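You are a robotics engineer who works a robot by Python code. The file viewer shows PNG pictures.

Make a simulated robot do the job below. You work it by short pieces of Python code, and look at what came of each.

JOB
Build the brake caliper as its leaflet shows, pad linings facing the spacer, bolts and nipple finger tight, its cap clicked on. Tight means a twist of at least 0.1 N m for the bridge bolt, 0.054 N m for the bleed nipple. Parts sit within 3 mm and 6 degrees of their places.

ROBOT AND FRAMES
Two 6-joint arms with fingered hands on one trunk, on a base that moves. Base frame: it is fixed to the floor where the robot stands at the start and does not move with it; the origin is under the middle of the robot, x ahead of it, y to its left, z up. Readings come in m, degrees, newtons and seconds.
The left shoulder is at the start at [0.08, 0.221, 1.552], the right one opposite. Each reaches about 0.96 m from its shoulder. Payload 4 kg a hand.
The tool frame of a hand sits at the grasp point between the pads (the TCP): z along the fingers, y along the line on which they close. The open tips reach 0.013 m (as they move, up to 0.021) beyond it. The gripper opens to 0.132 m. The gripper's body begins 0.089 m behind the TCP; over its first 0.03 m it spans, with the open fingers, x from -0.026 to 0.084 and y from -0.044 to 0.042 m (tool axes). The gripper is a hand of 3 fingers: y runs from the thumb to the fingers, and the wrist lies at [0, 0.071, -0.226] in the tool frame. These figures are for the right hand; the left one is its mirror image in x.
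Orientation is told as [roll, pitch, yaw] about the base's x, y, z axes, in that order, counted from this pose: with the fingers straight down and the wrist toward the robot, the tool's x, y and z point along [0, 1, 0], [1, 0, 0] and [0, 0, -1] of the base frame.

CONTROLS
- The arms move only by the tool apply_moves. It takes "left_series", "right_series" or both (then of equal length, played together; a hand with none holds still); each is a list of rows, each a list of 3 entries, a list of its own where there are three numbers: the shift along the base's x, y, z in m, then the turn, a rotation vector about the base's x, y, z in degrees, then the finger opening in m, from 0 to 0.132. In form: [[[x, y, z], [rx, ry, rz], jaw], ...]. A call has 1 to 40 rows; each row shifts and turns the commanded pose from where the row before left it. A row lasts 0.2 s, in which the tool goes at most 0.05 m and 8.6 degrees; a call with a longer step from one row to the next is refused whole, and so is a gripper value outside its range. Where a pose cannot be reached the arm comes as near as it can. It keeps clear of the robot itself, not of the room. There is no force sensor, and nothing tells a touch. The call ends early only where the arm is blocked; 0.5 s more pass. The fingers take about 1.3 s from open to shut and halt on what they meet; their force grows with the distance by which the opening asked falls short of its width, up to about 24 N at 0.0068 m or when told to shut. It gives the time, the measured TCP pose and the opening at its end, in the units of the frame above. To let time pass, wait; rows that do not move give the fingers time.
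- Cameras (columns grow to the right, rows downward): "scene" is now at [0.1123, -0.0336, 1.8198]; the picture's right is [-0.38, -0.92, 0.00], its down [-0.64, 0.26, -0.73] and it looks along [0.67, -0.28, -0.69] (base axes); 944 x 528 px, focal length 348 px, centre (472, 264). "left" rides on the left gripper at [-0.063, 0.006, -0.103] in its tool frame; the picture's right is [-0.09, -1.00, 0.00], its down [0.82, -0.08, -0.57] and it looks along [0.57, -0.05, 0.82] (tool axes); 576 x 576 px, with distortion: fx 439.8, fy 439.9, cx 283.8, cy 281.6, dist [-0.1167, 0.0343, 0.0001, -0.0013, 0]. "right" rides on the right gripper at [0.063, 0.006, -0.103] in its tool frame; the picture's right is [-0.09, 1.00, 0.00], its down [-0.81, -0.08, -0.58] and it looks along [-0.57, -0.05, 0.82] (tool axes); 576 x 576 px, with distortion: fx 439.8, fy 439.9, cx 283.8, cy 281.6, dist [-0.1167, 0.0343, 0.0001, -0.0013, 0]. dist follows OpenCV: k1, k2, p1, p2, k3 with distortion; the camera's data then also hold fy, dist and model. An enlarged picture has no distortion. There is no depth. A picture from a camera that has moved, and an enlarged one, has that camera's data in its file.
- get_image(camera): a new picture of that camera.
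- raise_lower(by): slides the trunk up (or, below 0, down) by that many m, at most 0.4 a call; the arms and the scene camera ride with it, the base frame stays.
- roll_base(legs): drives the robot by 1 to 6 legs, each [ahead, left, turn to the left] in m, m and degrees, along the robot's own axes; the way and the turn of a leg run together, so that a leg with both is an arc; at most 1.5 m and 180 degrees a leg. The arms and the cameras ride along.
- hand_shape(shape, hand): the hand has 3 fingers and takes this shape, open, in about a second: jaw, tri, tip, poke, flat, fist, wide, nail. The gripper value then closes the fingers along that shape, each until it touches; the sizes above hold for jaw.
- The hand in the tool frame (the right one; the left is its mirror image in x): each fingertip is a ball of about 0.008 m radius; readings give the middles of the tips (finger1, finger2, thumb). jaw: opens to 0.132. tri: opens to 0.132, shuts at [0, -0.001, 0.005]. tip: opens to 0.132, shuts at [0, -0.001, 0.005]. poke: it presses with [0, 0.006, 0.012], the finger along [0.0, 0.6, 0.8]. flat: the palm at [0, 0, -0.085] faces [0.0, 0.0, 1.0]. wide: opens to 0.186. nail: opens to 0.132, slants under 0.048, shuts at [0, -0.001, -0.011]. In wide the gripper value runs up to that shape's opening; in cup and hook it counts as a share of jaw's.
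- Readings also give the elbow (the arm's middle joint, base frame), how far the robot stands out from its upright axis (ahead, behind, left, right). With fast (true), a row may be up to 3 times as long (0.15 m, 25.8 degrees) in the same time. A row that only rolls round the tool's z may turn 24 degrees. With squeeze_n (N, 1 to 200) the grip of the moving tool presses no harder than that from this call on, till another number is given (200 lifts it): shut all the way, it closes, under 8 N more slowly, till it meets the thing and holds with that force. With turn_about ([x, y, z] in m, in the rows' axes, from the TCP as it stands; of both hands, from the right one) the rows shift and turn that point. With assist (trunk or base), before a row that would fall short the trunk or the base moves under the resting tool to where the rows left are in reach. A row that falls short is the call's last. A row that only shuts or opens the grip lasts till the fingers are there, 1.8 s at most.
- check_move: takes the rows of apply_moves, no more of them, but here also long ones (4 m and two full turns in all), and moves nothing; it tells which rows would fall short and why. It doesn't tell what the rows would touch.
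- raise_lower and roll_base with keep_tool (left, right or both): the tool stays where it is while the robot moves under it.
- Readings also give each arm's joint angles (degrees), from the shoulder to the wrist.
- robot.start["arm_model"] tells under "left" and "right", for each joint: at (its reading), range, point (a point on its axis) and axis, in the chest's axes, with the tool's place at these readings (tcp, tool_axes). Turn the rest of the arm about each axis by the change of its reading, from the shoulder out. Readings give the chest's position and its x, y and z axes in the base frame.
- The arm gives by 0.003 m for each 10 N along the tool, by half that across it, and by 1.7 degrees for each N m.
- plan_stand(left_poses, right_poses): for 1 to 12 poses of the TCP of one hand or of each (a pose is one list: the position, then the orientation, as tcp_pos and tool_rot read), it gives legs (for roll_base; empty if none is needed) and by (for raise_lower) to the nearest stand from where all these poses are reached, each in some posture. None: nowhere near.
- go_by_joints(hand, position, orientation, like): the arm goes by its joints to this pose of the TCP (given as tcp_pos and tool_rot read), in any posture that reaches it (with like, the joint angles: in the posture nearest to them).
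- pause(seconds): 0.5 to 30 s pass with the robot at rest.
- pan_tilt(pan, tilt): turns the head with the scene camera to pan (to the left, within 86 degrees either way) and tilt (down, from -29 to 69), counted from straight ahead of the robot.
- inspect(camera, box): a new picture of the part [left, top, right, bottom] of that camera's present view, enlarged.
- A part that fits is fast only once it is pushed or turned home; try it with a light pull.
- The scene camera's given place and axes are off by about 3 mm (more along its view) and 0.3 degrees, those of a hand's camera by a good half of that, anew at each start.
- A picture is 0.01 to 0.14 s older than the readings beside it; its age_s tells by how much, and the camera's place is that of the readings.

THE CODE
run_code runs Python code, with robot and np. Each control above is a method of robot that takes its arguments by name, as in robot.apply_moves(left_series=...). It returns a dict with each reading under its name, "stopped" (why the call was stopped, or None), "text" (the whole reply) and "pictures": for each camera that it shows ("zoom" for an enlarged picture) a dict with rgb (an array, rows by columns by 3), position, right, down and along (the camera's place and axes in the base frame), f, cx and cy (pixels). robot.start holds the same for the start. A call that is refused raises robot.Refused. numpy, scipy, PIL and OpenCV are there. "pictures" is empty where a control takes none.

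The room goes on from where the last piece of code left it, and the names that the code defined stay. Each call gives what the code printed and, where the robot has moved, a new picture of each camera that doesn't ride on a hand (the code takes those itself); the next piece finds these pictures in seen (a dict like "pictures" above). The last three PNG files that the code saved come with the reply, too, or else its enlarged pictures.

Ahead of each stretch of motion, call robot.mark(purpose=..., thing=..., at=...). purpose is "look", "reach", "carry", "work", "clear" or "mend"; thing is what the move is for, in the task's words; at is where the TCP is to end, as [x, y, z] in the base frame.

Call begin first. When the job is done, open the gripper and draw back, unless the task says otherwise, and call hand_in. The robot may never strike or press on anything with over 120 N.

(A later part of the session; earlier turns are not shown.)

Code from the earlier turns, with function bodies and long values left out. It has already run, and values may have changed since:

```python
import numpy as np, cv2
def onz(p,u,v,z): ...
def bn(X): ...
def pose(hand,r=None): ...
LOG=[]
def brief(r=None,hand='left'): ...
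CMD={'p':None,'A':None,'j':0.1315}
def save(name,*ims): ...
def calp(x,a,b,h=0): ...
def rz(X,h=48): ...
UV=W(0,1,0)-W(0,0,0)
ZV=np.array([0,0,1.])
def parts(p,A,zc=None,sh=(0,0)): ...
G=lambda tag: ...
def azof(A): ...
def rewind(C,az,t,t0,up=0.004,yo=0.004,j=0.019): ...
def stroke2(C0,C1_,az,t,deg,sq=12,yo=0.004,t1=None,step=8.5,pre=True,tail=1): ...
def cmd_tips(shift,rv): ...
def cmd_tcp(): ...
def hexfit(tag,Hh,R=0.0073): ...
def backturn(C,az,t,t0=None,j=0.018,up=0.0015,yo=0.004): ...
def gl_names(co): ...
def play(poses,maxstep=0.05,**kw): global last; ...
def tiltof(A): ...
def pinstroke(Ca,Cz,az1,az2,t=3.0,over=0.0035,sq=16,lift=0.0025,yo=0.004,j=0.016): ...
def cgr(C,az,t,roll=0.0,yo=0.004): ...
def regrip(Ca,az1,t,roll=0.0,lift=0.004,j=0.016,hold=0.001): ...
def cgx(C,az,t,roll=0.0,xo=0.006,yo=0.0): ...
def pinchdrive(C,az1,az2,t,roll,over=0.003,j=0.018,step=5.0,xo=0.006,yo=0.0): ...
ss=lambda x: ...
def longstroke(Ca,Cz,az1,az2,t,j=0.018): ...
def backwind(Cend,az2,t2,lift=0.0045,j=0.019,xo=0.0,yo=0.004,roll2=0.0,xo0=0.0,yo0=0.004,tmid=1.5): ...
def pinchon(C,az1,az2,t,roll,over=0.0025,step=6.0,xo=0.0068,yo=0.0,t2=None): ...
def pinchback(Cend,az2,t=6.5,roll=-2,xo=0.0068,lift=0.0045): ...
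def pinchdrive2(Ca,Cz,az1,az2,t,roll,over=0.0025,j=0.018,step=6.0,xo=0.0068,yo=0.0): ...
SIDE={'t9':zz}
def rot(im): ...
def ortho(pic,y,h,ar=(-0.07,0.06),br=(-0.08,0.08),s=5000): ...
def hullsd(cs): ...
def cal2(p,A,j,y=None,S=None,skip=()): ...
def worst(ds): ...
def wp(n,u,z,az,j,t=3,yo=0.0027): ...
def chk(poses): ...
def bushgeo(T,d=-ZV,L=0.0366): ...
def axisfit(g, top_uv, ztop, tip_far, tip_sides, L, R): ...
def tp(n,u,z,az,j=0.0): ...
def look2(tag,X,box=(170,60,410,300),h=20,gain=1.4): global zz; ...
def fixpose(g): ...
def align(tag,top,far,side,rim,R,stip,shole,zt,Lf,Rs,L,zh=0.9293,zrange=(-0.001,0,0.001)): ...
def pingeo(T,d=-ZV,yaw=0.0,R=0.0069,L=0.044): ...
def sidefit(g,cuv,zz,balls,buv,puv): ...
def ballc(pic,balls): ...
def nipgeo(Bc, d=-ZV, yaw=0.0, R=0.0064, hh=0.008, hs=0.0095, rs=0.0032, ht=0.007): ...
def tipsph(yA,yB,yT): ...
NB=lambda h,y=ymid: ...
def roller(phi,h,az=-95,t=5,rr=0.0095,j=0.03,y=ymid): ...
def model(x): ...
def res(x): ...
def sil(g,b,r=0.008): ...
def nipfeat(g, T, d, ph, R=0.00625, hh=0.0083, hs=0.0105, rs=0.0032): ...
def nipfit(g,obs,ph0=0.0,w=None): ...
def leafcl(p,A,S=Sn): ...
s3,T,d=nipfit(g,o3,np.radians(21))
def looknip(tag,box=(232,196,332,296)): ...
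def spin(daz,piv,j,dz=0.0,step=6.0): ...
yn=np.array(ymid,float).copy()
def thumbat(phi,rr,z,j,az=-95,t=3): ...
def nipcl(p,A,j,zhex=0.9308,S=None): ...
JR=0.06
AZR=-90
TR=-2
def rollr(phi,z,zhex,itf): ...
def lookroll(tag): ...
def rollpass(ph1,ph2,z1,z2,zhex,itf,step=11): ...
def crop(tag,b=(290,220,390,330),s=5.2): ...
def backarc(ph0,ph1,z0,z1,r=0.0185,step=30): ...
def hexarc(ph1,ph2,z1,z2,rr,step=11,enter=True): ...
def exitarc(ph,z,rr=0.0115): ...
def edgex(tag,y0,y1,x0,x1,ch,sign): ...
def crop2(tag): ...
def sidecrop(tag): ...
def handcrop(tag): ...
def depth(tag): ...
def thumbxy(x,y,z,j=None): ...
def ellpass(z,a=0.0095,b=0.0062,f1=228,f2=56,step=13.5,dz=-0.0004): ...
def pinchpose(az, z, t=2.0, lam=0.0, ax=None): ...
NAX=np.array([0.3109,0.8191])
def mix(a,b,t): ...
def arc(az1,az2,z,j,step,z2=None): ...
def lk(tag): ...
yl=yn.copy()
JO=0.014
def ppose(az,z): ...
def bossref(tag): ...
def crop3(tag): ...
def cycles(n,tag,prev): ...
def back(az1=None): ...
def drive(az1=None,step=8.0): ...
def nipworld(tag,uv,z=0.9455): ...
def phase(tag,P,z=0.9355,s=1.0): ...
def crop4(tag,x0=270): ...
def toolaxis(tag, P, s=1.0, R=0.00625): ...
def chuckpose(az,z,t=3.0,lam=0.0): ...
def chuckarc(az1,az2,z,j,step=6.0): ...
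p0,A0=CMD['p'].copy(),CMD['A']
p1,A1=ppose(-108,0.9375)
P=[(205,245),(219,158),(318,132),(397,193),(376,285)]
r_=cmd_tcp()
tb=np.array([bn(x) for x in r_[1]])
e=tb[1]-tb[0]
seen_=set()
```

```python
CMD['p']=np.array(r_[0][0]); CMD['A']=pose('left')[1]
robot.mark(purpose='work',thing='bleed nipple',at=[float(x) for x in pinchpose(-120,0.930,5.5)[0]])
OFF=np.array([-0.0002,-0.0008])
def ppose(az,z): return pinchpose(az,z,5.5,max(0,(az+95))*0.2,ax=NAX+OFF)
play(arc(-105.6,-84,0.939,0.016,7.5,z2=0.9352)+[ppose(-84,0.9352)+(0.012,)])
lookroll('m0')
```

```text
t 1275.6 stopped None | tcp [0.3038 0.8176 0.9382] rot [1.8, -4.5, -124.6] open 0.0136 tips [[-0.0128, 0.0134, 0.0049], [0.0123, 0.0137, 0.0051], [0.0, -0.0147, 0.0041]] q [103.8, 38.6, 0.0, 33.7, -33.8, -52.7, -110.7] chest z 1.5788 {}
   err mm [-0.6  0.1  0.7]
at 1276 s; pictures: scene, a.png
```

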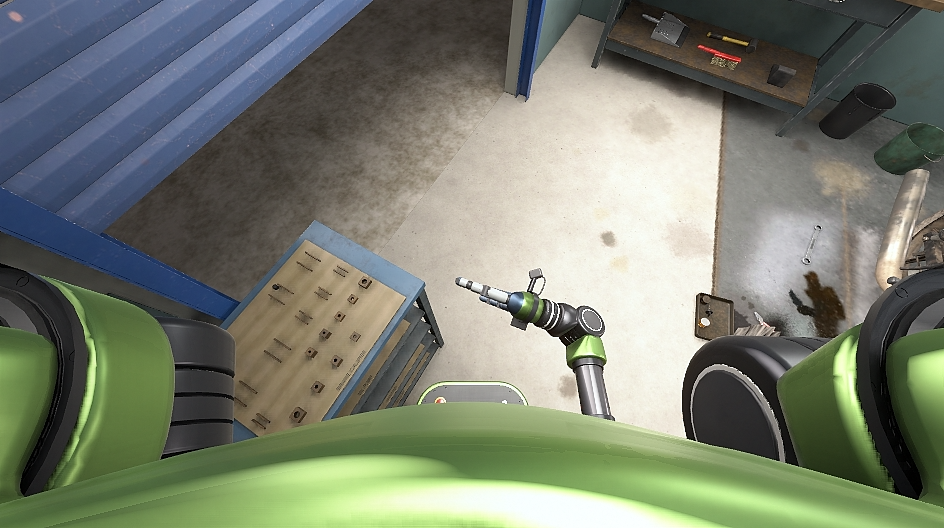

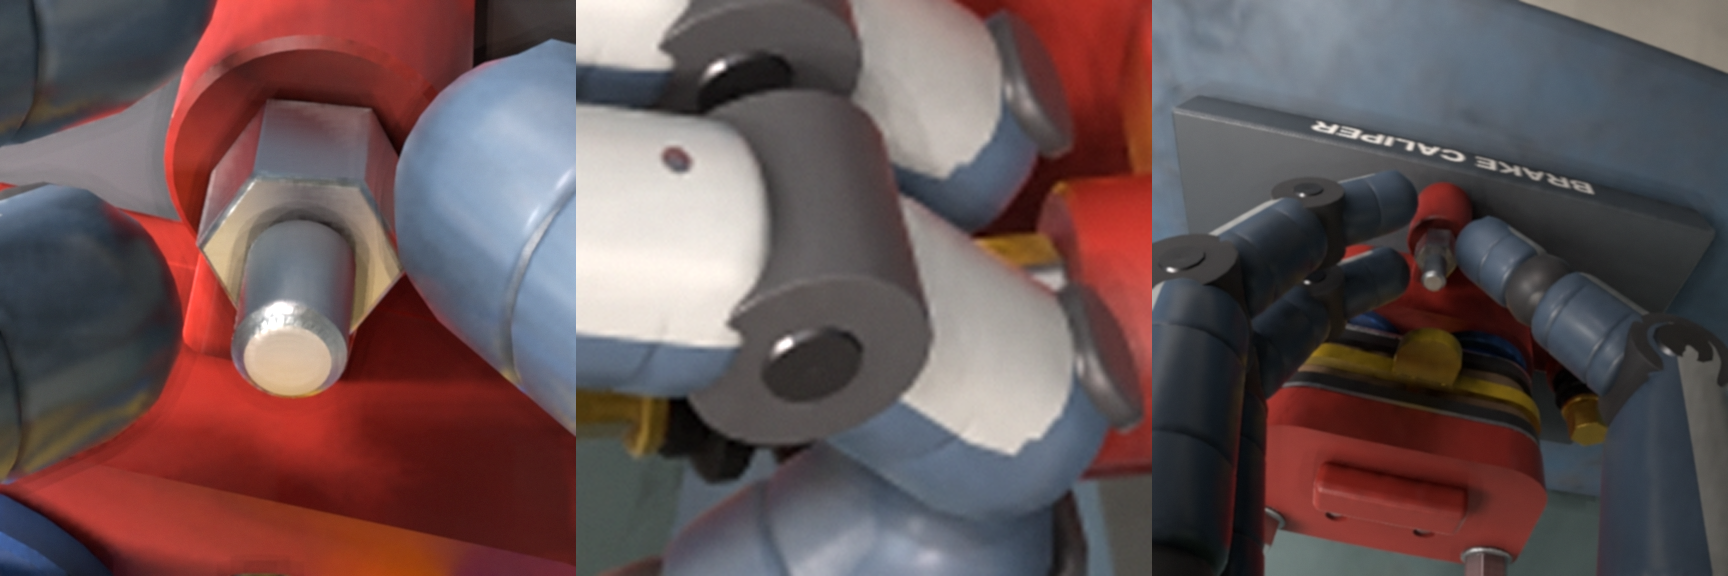

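```python
P=[(236,305),(197,248),(254,174),(365,180),(404,266),(352,333)]
print(phase('m0',P[1:5])); print(*toolaxis('m0',P[1:5]),sep='\n')
```

```text
-112.4
(0.9345, np.float64(6.23), [6.7, -0.8, 3.5], [6.7, -0.8, 3.5])
(0.936, np.float64(6.14), [5.8, -0.7, 1.9], [5.8, -0.7, 1.9])
at 1276 s; pictures: none, as the robot has not moved
```

```python
ims=[]; OFF=np.array([-0.0001,-0.0003]); ZP=0.9295
play([ppose(-84,0.9352)+(0.0065,),ppose(-84,0.9325)+(0.0065,),ppose(-84,ZP)+(0.0065,),ppose(-84,ZP)+(0.0,)],squeeze_n=24); lk('m2')
play(arc(-84,-103,ZP,0.0,8.0)); lk('m3')
save('a.png',*ims)
```

```text
t 1277.9 stopped None | tcp [0.3042 0.8198 0.9342] rot [2.2, -4.4, -124.4] open 0.0073 tips [[-0.0119, 0.0013, 0.0012], [0.0126, 0.0113, 0.0051], [0.0, -0.0091, 0.0007]] q [103.9, 39.8, 0.0, 30.7, -34.8, -51.1, -109.3] chest z 1.5786 {}
   err mm [-0.4  1.7  2.4]
t 1279.2 stopped None | tcp [0.3056 0.8223 0.934 ] rot [-0.2, -5.4, -143.3] open 0.0063 tips [[-0.0123, -0.0049, -0.0018], [0.012, 0.0119, 0.0053], [-0.0002, -0.0075, 0.0012]] q [105.0, 39.7, 0.0, 31.2, -26.2, -43.7, -133.0] chest z 1.5783 {}
   err mm [0.9 2.2 2. ]
at 1279 s; pictures: scene, a.png
```

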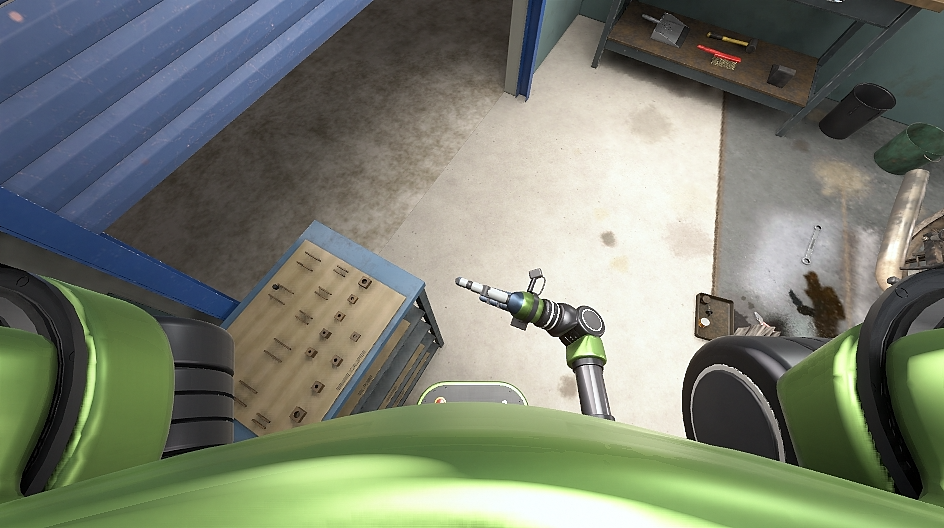

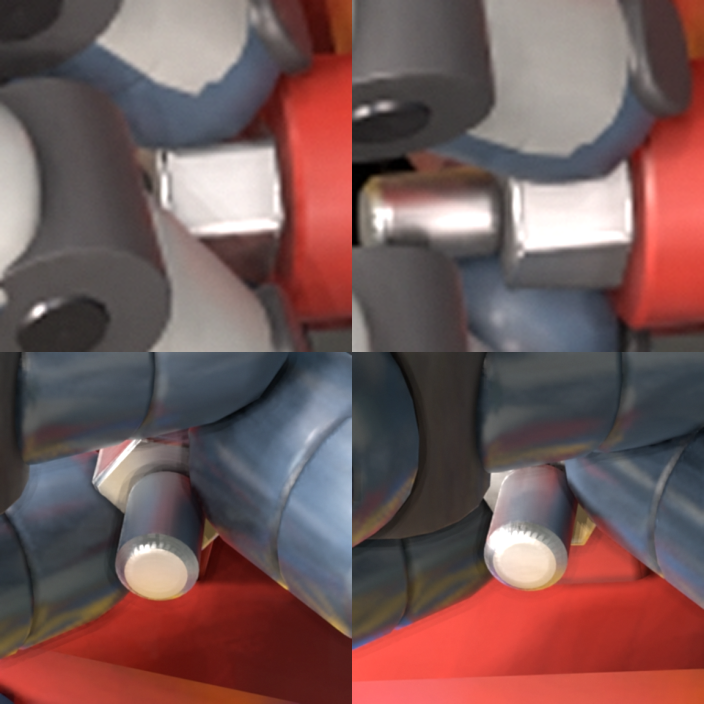

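```python
ims=[]
play(arc(-103,-123,ZP,0.0,8.0)); lk('m4')
save('a.png',*ims)
```

```text
t 1280.6 stopped None | tcp [0.3048 0.825  0.9352] rot [-0.1, -5.0, -163.3] open 0.0053 tips [[-0.0121, -0.0056, -0.0019], [0.0119, 0.0121, 0.0055], [0.0006, -0.0071, 0.0014]] q [106.6, 37.6, 0.0, 34.9, -9.9, -38.4, -163.5] chest z 1.5783 {}
   err mm [-0.8  2.9  3.2]
at 1281 s; pictures: scene, a.png
```

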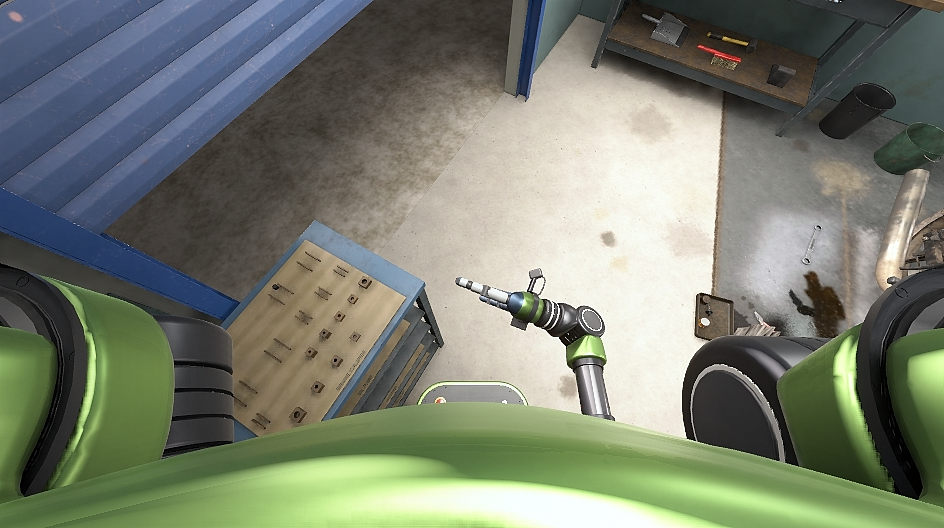

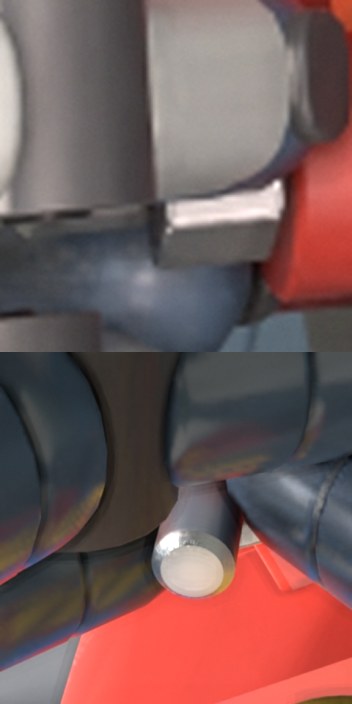

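```python
play([(CMD['p']+0.002*ZV,CMD['A'],0.007),(CMD['p']+0.0055*ZV,CMD['A'],JO)]+arc(-123,-99,0.9352,JO,8.0)+[ppose(-99,0.9352)+(JO,)])
lookroll('n0')
b1=rz(calp(yn,0.026,-0.031,0.057),16); save('b.png',b1['rgb'],SIDE['n0']['rgb'])
```

```text
t 1282.5 stopped None | tcp [0.3045 0.8211 0.9368] rot [-0.4, -5.6, -139.5] open 0.0134 tips [[-0.0119, 0.0138, 0.0047], [0.0119, 0.0152, 0.0061], [-0.0004, -0.0163, 0.0033]] q [104.6, 39.2, 0.0, 32.7, -28.0, -46.5, -128.7] chest z 1.5782 {}
   err mm [-0.1  1.4 -0.9]
at 1282 s; pictures: scene, a.png, b.png
```

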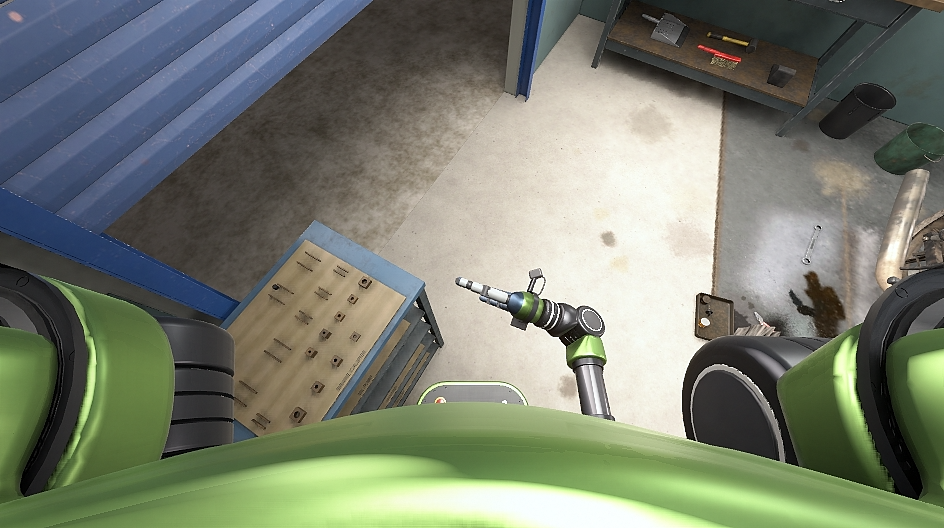

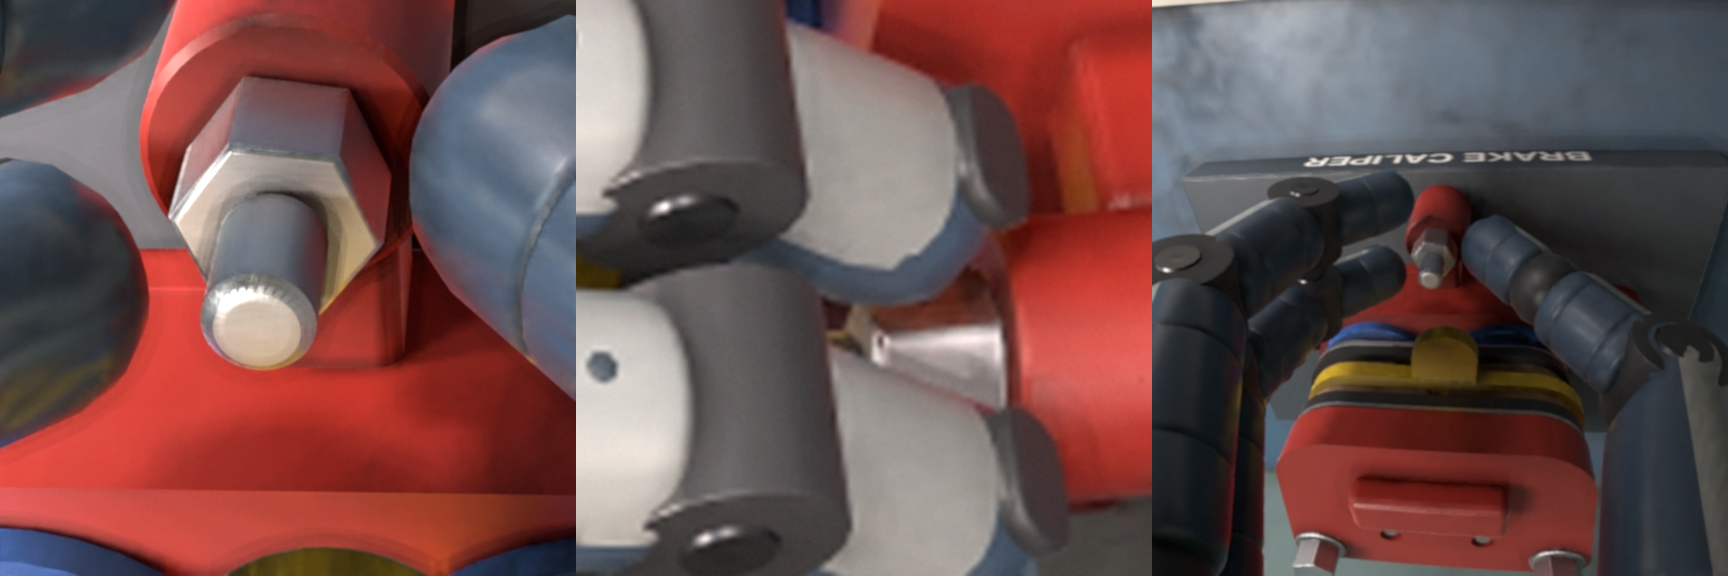

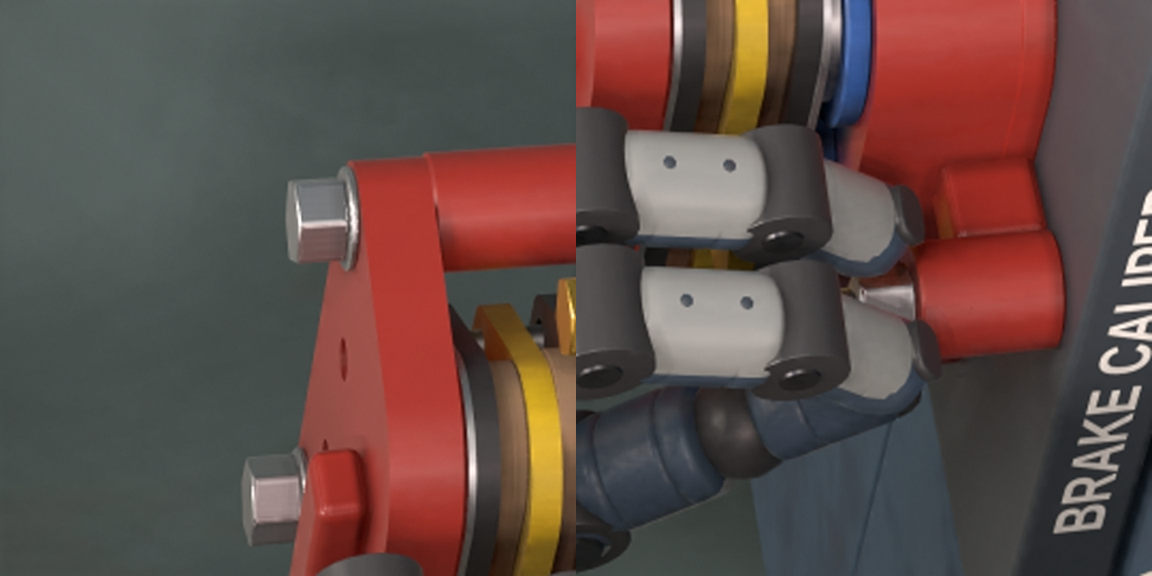

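```python
P=[(168,218),(229,143),(338,153),(384,242),(322,310)]
print('n0',phase('n0',P),phase('n0',[(189,146),(246,75),(349,87),(391,172)],z=0.927)); print(*toolaxis('n0',P),sep='\n')
ims=[]; OFF=np.array([-0.0001,-0.0012])
play([ppose(-99,0.9356)+(0.0065,),ppose(-99,0.933)+(0.0065,),ppose(-99,0.930)+(0.0065,),ppose(-99,0.930)+(0.0,)],squeeze_n=24); lk('n2')
play(arc(-99,-114,0.930,0.0,8.0)); lk('n3')
play(arc(-114,-123,0.930,0.0,8.0)); lk('n4')
save('a.png',*ims)
```

```text
n0 -68.1 -68.5
(0.9345, np.float64(6.39), [6.3, -0.1, 3.2], [6.3, -0.1, 3.3])
(0.936, np.float64(6.3), [5.4, 0.0, 1.7], [5.4, 0.0, 1.8])
t 1284.1 stopped None | tcp [0.3067 0.8211 0.9342] rot [0.0, -5.2, -139.5] open 0.0065 tips [[-0.0124, -0.0041, -0.0021], [0.0122, 0.0119, 0.0057], [-0.0003, -0.0075, 0.0021]] q [104.6, 39.5, 0.0, 31.6, -28.5, -45.6, -128.0] chest z 1.5799 {}
   err mm [2.1 2.3 1.7]
t 1285.3 stopped None | tcp [0.3074 0.822  0.9352] rot [-0.3, -5.2, -154.2] open 0.0044 tips [[-0.0118, -0.0054, -0.0027], [0.0122, 0.0119, 0.0057], [0.0001, -0.0062, 0.0008]] q [105.6, 38.0, 0.0, 34.6, -18.3, -40.8, -148.7] chest z 1.5782 {}
   err mm [2.3 1.6 2.7]
t 1286.4 stopped None | tcp [0.3105 0.824  0.9354] rot [1.5, -5.0, -162.1] open 0.0048 tips [[-0.0118, -0.0054, -0.0027], [0.0122, 0.0119, 0.0057], [0.0002, -0.0065, 0.0008]] q [106.8, 37.3, 0.0, 35.8, -8.8, -38.6, -162.5] chest z 1.5782 {}
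   err mm [4.9 2.7 2.9]
at 1286 s; pictures: scene, a.png
```

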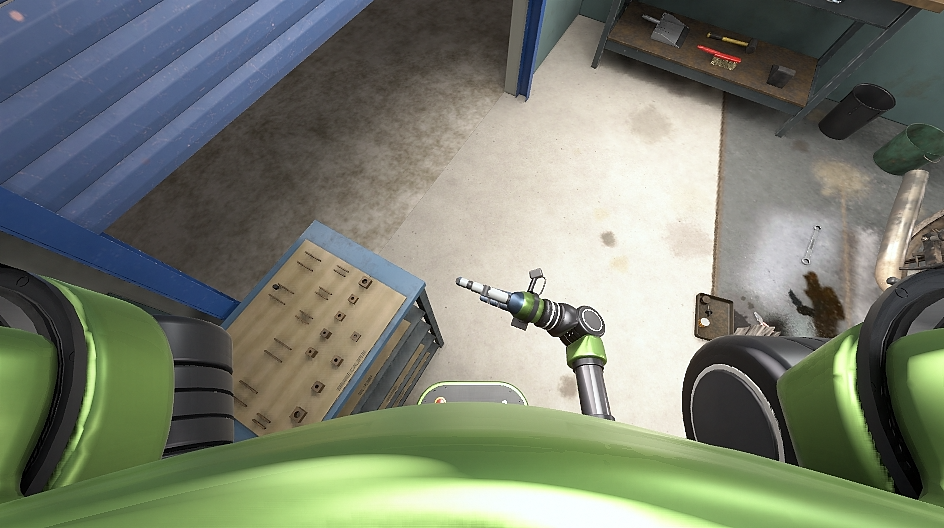

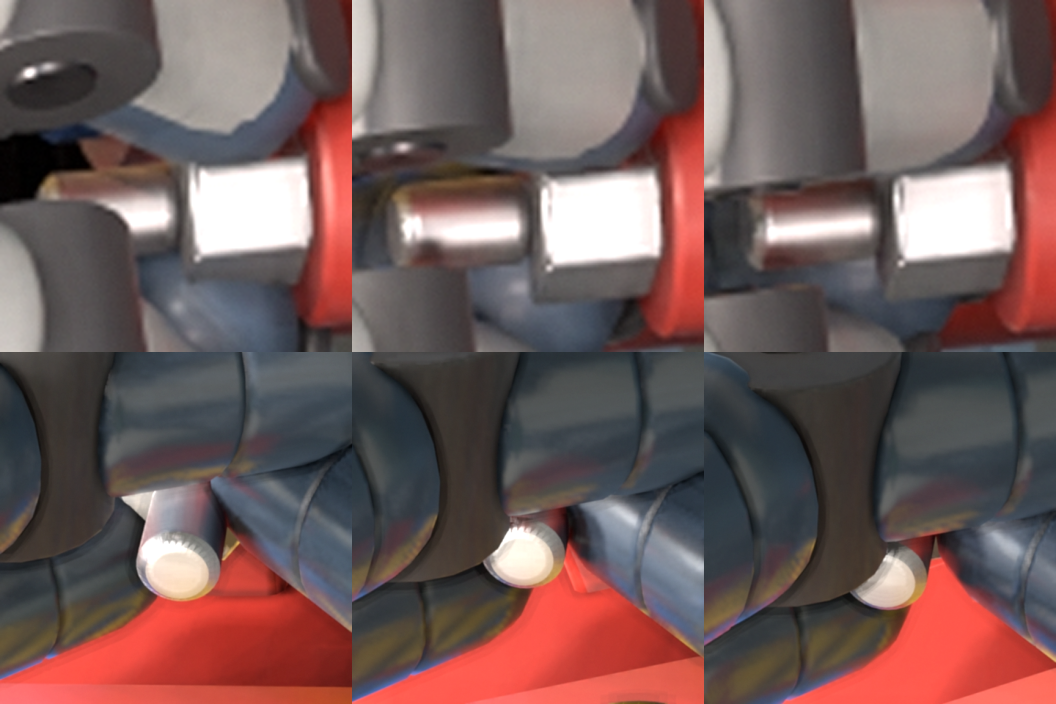

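```python
play([(CMD['p']+0.002*ZV,CMD['A'],0.007),(CMD['p']+0.0055*ZV,CMD['A'],JO)]+arc(-123,-99,0.936,JO,8.0)+[ppose(-99,0.936)+(JO,)])
lookroll('o0')
```

```text
t 1288.1 stopped None | tcp [0.3047 0.8185 0.9391] rot [-0.2, -5.3, -139.5] open 0.0137 tips [[-0.0121, 0.0151, 0.0054], [0.0124, 0.0151, 0.0057], [0.001, -0.0164, 0.0034]] q [104.6, 38.4, 0.0, 34.4, -27.7, -47.1, -129.0] chest z 1.579 {}
   err mm [ 0.  -0.3  0.6]
at 1288 s; pictures: scene, a.png
```

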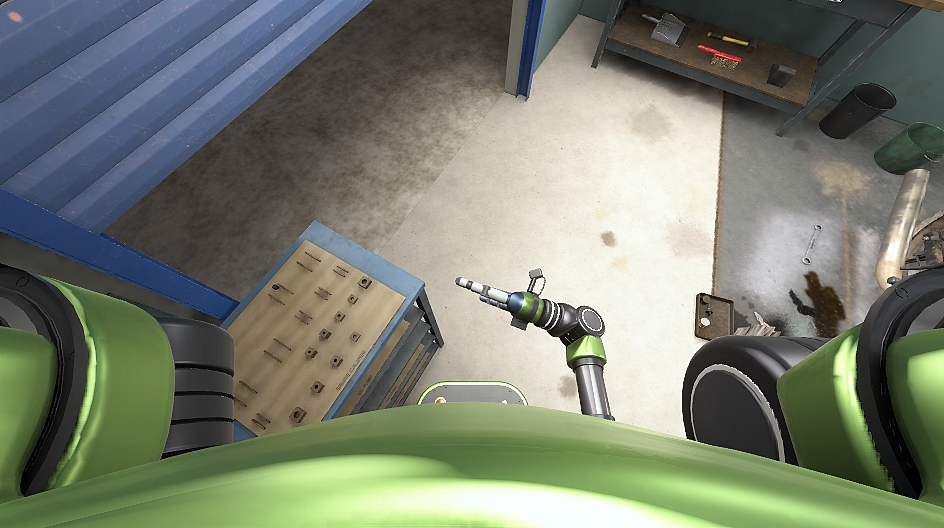

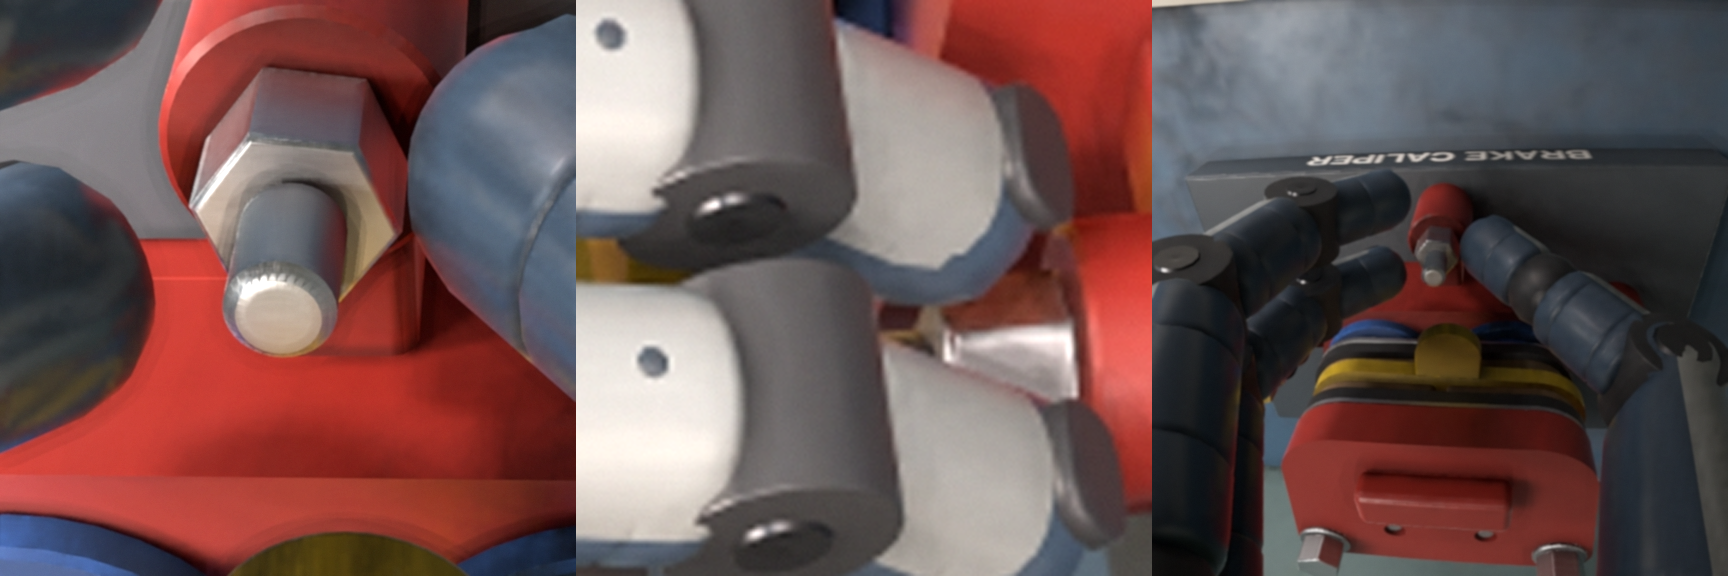

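```python
P=[(188,210),(250,133),(357,147),(404,235),(343,300)]
print('o0',phase('o0',P),phase('o0',[(208,137),(262,67),(365,80),(407,165)],z=0.927))
ZT=0.9346
ps=[thumbat(112,0.0195,0.9362,0.024,-95,3.5),thumbat(132,0.020,0.9358,0.036,-91.5,1),thumbat(152,0.0195,0.9352,0.049,AZR,-1),thumbat(168,0.0185,ZT,JR,AZR,TR),thumbxy(-0.0150,0.0018,ZT),thumbxy(-0.0150,0.0018,ZT)]
print([np.round(nipcl(p,A,j,0.926)*1000,1).tolist() for p,A,j in ps],[int(parts(p,A)['fore']*1000) for p,A,j in ps],worst([cal2(p,A,j,yl) for p,A,j in ps]))
play(ps); lookroll('p0')
```

```text
o0 -68.7 -68.3
[[5.2, 8.3], [5.7, 8.8], [5.1, 8.3], [4.1, 7.3], [0.7, 3.9], [0.7, 3.9]] [16, 8, 7, 10, 13, 13] boss 3.6 web 8.0
t 1289.6 stopped None | tcp [0.295  0.7819 0.9354] rot [-0.1, 1.8, -130.5] open 0.059 tips [[-0.0121, 0.0374, 0.0056], [0.0119, 0.0378, 0.005], [-0.0005, -0.039, 0.0047]] q [99.6, 27.0, 0.0, 52.1, -38.3, -56.1, -114.1] chest z 1.579 {}
   err mm [-0.9  0.1  0.2]
at 1290 s; pictures: scene, a.png
```

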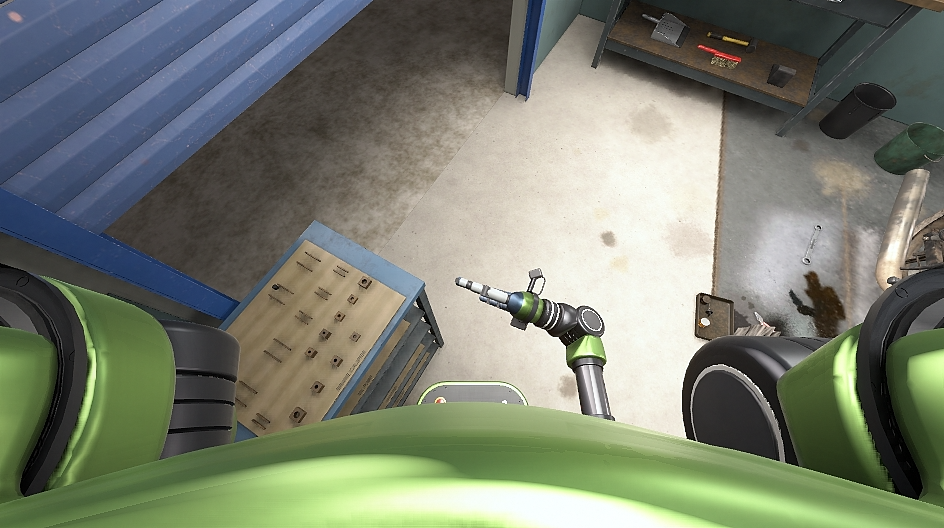

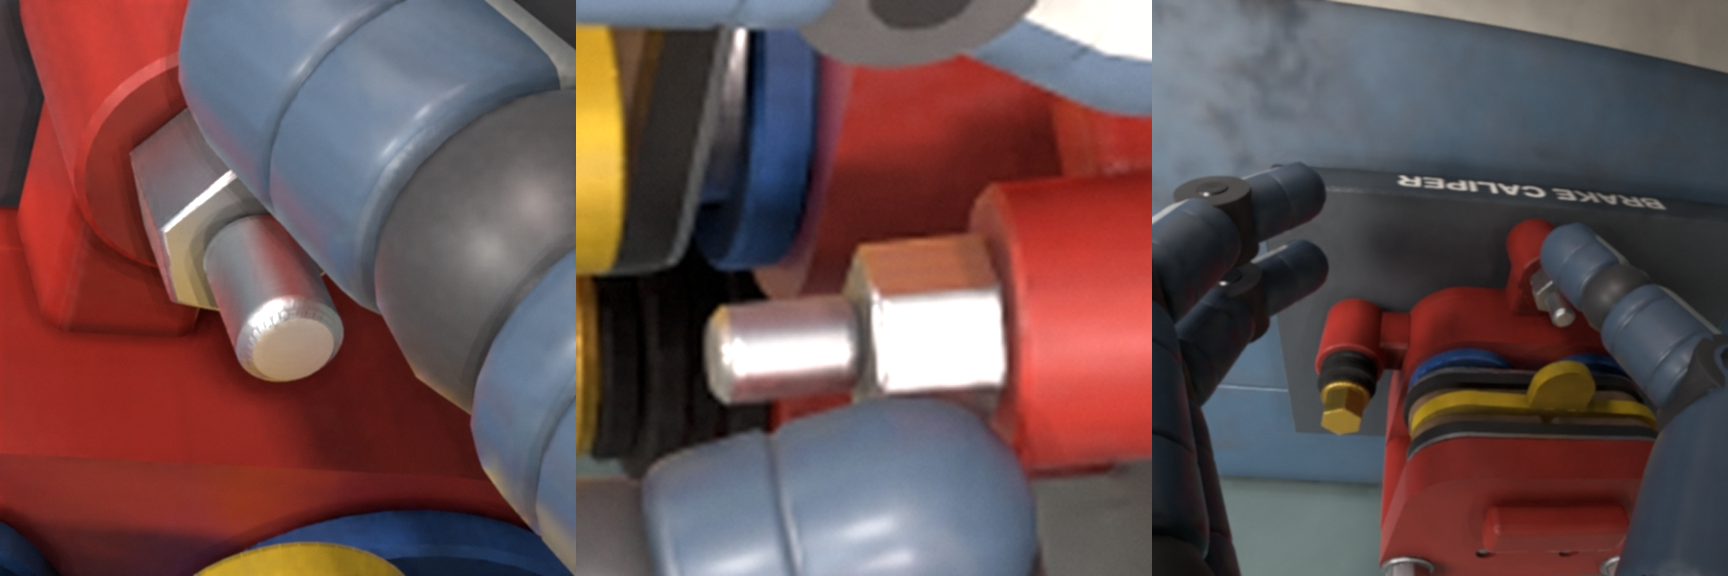

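```python
ims=[]; ZT=0.9342
play([thumbxy(x,0.0016,ZT) for x in (-0.0125,-0.0095,-0.0068,-0.0068)]); lk('p1')
play([thumbxy(-0.0066,y,ZT) for y in (0.0030,0.0046,0.0046)]); lk('p2')
save('a.png',*ims)
```

```text
t 1290.9 stopped None | tcp [0.2991 0.7813 0.9345] rot [-0.6, 1.8, -129.6] open 0.0603 tips [[-0.0121, 0.0374, 0.0056], [0.0119, 0.0378, 0.005], [-0.0004, -0.0393, 0.0048]] q [99.0, 28.6, 0.0, 49.1, -39.7, -56.3, -111.9] chest z 1.5796 {}
   err mm [-5.  -0.3 -0.3]
t 1291.9 stopped None | tcp [0.3022 0.7838 0.9348] rot [-0.1, 1.9, -130.0] open 0.0589 tips [[-0.0121, 0.0374, 0.0056], [0.0119, 0.0378, 0.005], [-0.0002, -0.0387, 0.0041]] q [99.3, 29.0, 0.0, 48.4, -39.5, -55.4, -112.1] chest z 1.5782 {}
   err mm [-2.1 -0.8 -0. ]
at 1292 s; pictures: scene, a.png
```

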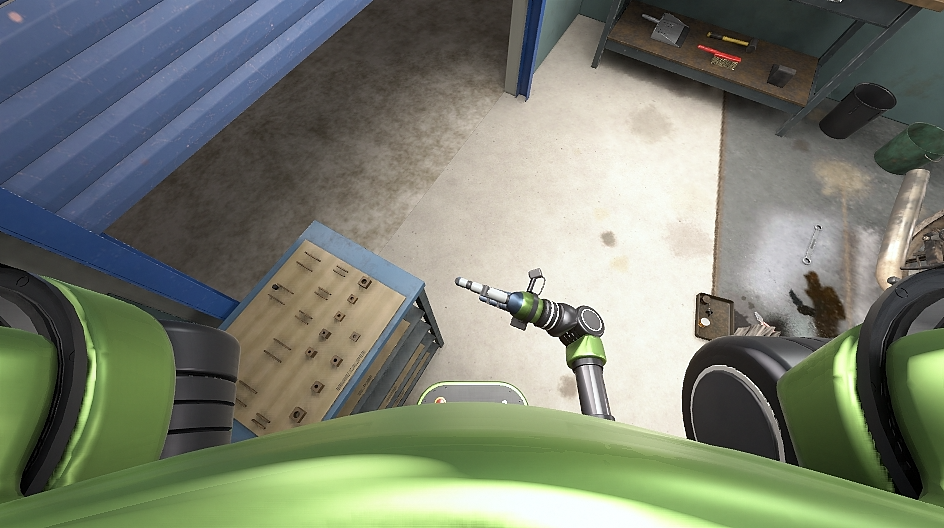

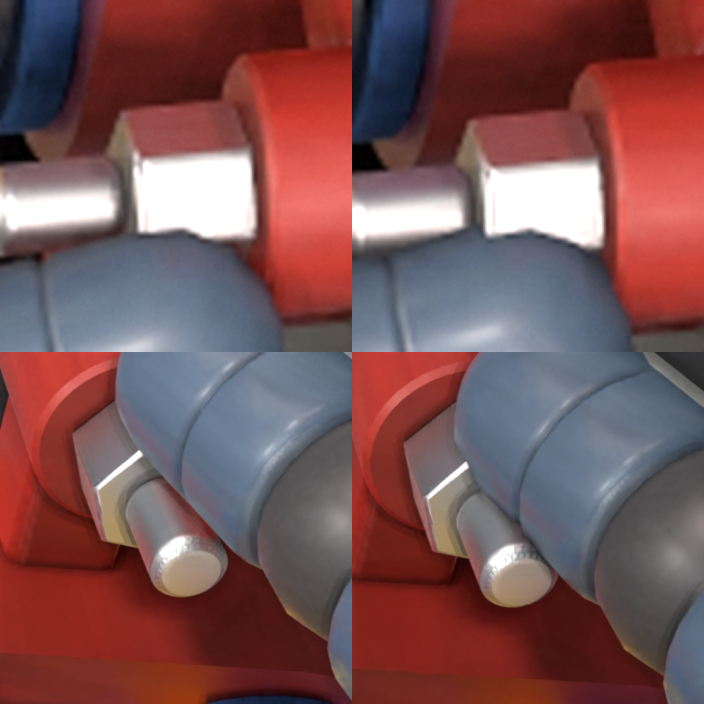

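```python
k=576/352
for tag,uv in (('p0',(291/k,346/k)),('p1',(190,573-352)),('p2',(519-352,580-352))):
    g=fixpose(G(tag+' z')); S_=onz(g,uv[0]*k,uv[1]*k,0.9452); Tb=g['tcp']+g['A']@np.array([0,-0.039,0.002])
    print(tag,'thumb-axis',np.round((bn(Tb)-bn(S_))*1000,1),'axis',np.round(bn(S_),4))
print('phase',phase('p0',[(176,303),(167,232),(233,170)]),phase('p1',[(107,541-352),(97,489-352),(141,450-352)],s=k),phase('p2',[(437-352,554-352),(426-352,500-352),(466-352,462-352)],s=k))
print('start phase',np.degrees(s3.x[5])+30-120)
g=G('p2 z'); save('a.png',np.clip(g['rgb']*1.3,0,255).astype(np.uint8),np.clip(SIDE['p1']['rgb']*1.3,0,255).astype(np.uint8),np.clip(SIDE['p2']['rgb']*1.3,0,255).astype(np.uint8))
```

```text
p0 thumb-axis [-14.7   1.8 -11. ] axis [0.309  0.8187 0.9452]
p1 thumb-axis [-12.6   1.8 -12.3] axis [0.3077 0.8186 0.9452]
p2 thumb-axis [ -9.4   5.1 -11.7] axis [0.3086 0.817  0.9452]
phase -66.1 -65.1 -64.6
start phase -68.51523577787358
at 1292 s; pictures: a.png
```

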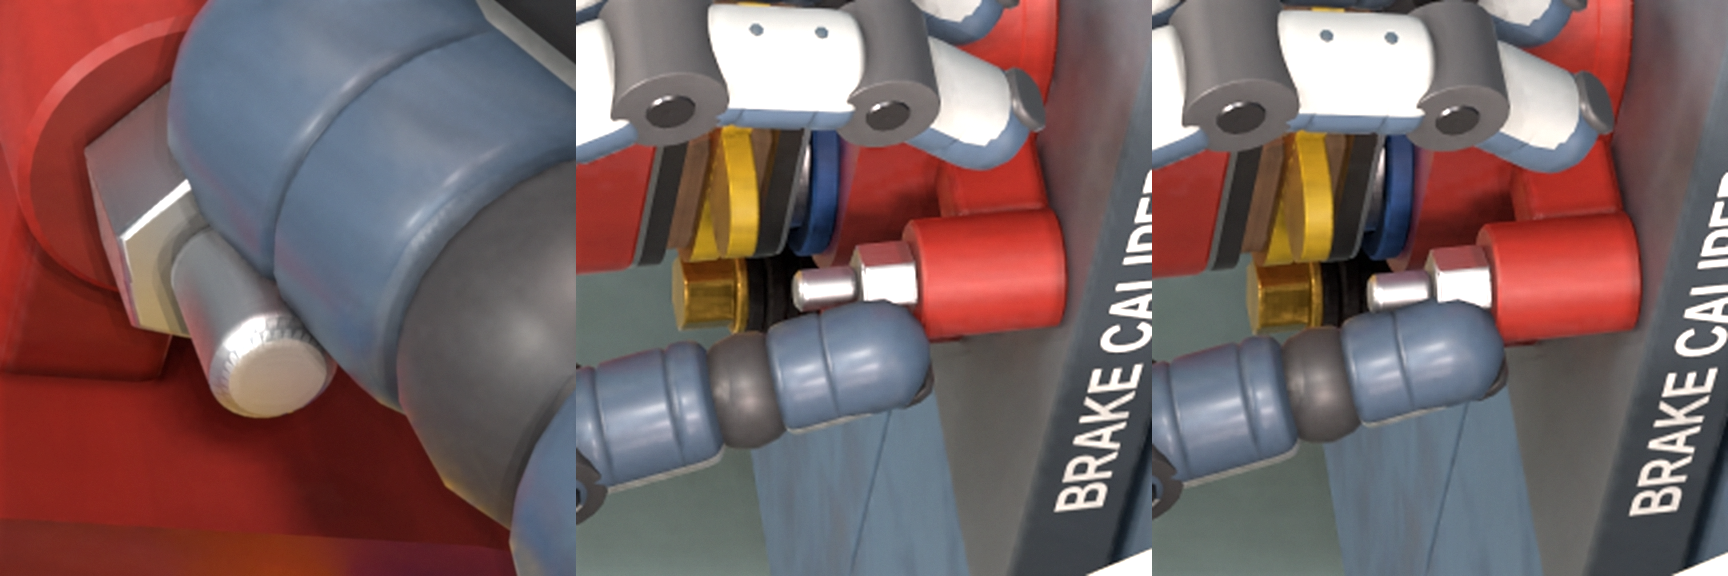

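```python
ims=[]; ZT=0.9340
def flatpt(nd,s,ang=112,z=None):
    a=np.radians(ang); return thumbxy(nd*np.cos(a)+s*np.sin(a)+0.0002,nd*np.sin(a)-s*np.cos(a)-0.0005,ZT if z is None else z)
ps=[thumbxy(-0.0115,0.0062,ZT),thumbxy(-0.0135,0.0105,ZT),thumbxy(-0.0095,0.0150,ZT),flatpt(0.015,0.001),flatpt(0.011,0.0012),flatpt(0.007,0.0014),flatpt(0.004,0.0016),flatpt(0.004,0.0016)]
print([int(parts(p,A)['fore']*1000) for p,A,j in ps],worst([cal2(p,A,j,yl,skip=('boss',)) for p,A,j in ps]))
play(ps,squeeze_n=30); lk('q1')
def thumbrel(tag,uv):
    g=fixpose(G(tag+' z')); S_=onz(g,uv[0]*576/352,uv[1]*576/352,0.9452); Tb=g['tcp']+g['A']@(g['tips'][2]*[0,1,1]-[0,0,0.002]); v=(bn(Tb)-bn(S_))*1000
    a=np.radians(112); return 'thumb',np.round(v,1),'normal',round(v[0]*np.cos(a)+v[1]*np.sin(a),1),'lever',round(v[0]*np.sin(a)-v[1]*np.cos(a),1)
save('a.png',*ims,np.clip(SIDE['q1']['rgb']*1.3,0,255).astype(np.uint8))
```

```text
[13, 10, 12, 15, 17, 20, 21, 21] web 3.6 tab 3.9
t 1294.2 stopped None | tcp [0.3091 0.786  0.935 ] rot [0.0, 2.0, -130.0] open 0.0636 tips [[-0.0121, 0.0374, 0.0056], [0.0119, 0.0378, 0.005], [-0.0001, -0.0432, 0.0044]] q [98.8, 30.3, 0.0, 46.6, -40.0, -55.0, -111.1] chest z 1.5785 {}
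   err mm [-1.9  2.1  0.4]
at 1294 s; pictures: scene, a.png
```

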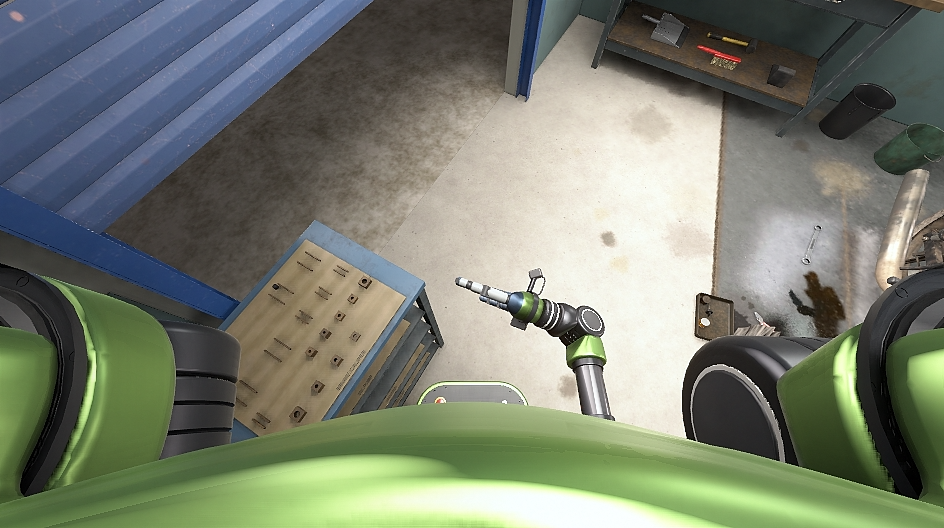

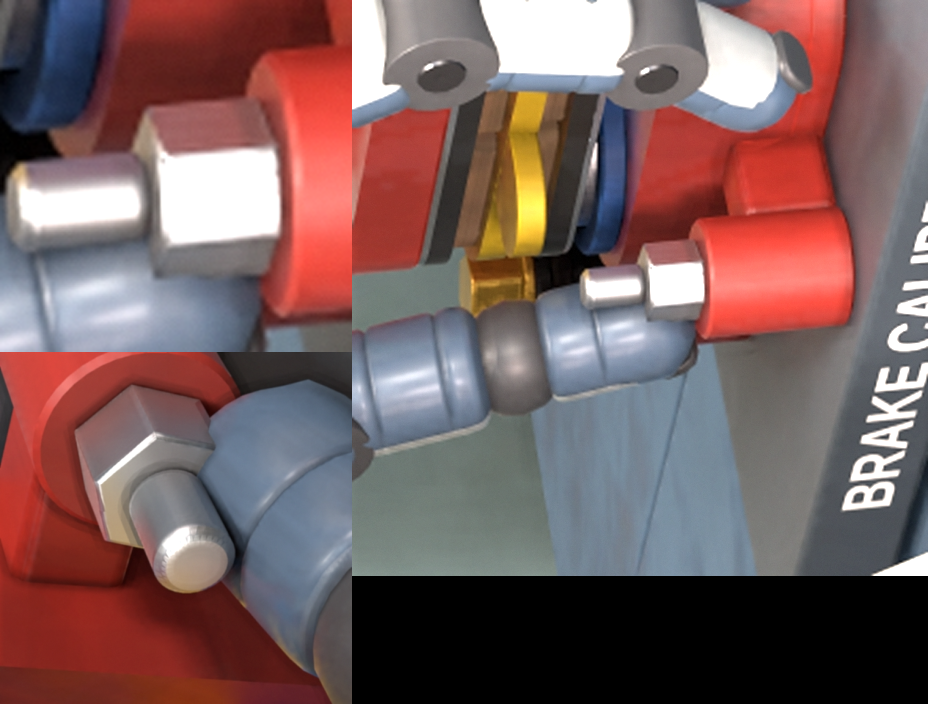

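```python
print(thumbrel('q1',(195,567-352)),phase('q1',[(107,541-352),(97,484-352),(155,433-352),(211,448-352)],s=k))
```

```text
('thumb', array([ -2.4,  10.5, -10.7]), 'normal', np.float64(10.7), 'lever', np.float64(1.7)) -68.5
at 1294 s; pictures: none, as the robot has not moved
```

```python
ims=[]
play([flatpt(0.0012,0.0014),flatpt(-0.0005,0.0014),flatpt(-0.0005,0.0038),flatpt(-0.0005,0.0038),flatpt(-0.0005,0.0038)]); lk('q2')
save('a.png',*ims,np.clip(SIDE['q2']['rgb']*1.3,0,255).astype(np.uint8))
```

```text
t 1295.8 stopped None | tcp [0.3166 0.7838 0.9393] rot [0.7, 2.4, -130.6] open 0.0563 tips [[-0.0121, 0.0374, 0.0056], [0.0119, 0.0378, 0.005], [0.0, -0.0351, 0.0041]] q [98.2, 30.3, 0.0, 47.0, -40.1, -54.8, -110.8] chest z 1.5786 {}
   err mm [1.7 3.3 4.7]
at 1296 s; pictures: scene, a.png
```

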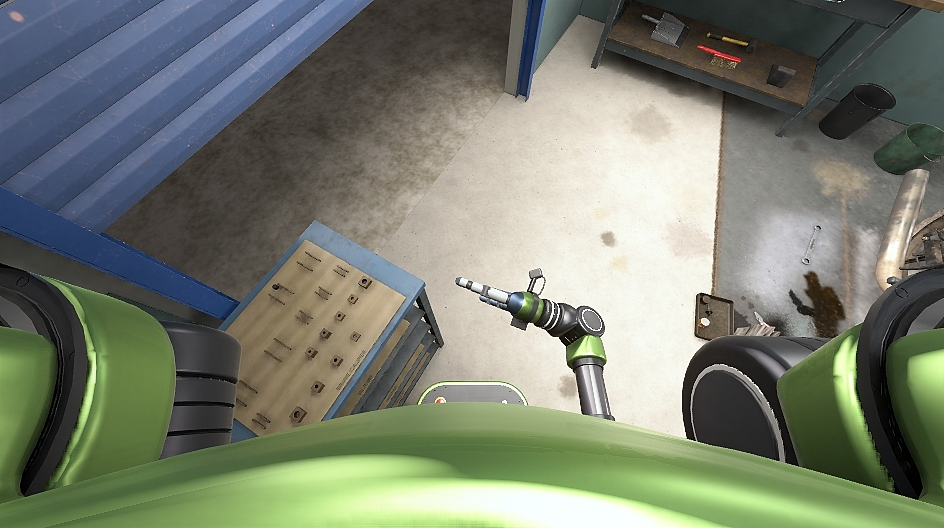

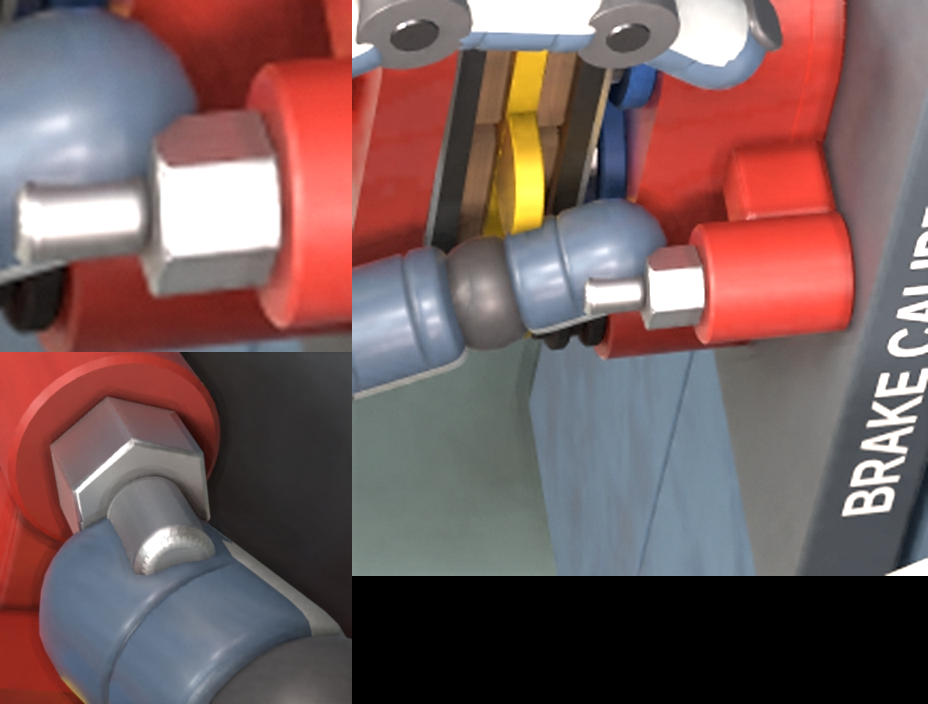

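```python
robot.mark(purpose='mend',thing='bleed nipple',at=[float(x) for x in thumbxy(-0.004,0.019,0.940)[0]])
ps=[thumbxy(0.0040,0.003,0.9365),thumbxy(0.0038,0.006,0.9380),thumbxy(0.0032,0.009,0.9385),thumbxy(0.0022,0.012,0.9385),thumbxy(0.0,0.016,0.9385),thumbxy(-0.003,0.019,0.9385),thumbxy(-0.003,0.019,0.9385)]
play(ps,squeeze_n=24); lookroll('q3')
save('b.png',np.clip(SIDE['q3']['rgb']*1.3,0,255).astype(np.uint8),np.clip(SIDE['roll1']['rgb']*1.3,0,255).astype(np.uint8))
```

```text
t 1297.8 stopped None | tcp [0.3087 0.7989 0.9387] rot [0.1, 1.9, -130.3] open 0.0593 tips [[-0.0121, 0.0374, 0.0056], [0.0119, 0.0378, 0.005], [0.0007, -0.0388, 0.0046]] q [100.1, 31.6, 0.0, 45.0, -39.4, -53.8, -112.5] chest z 1.5774 {}
   err mm [ 0.8 -0.2 -0.4]
at 1298 s; pictures: scene, a.png, b.png
```

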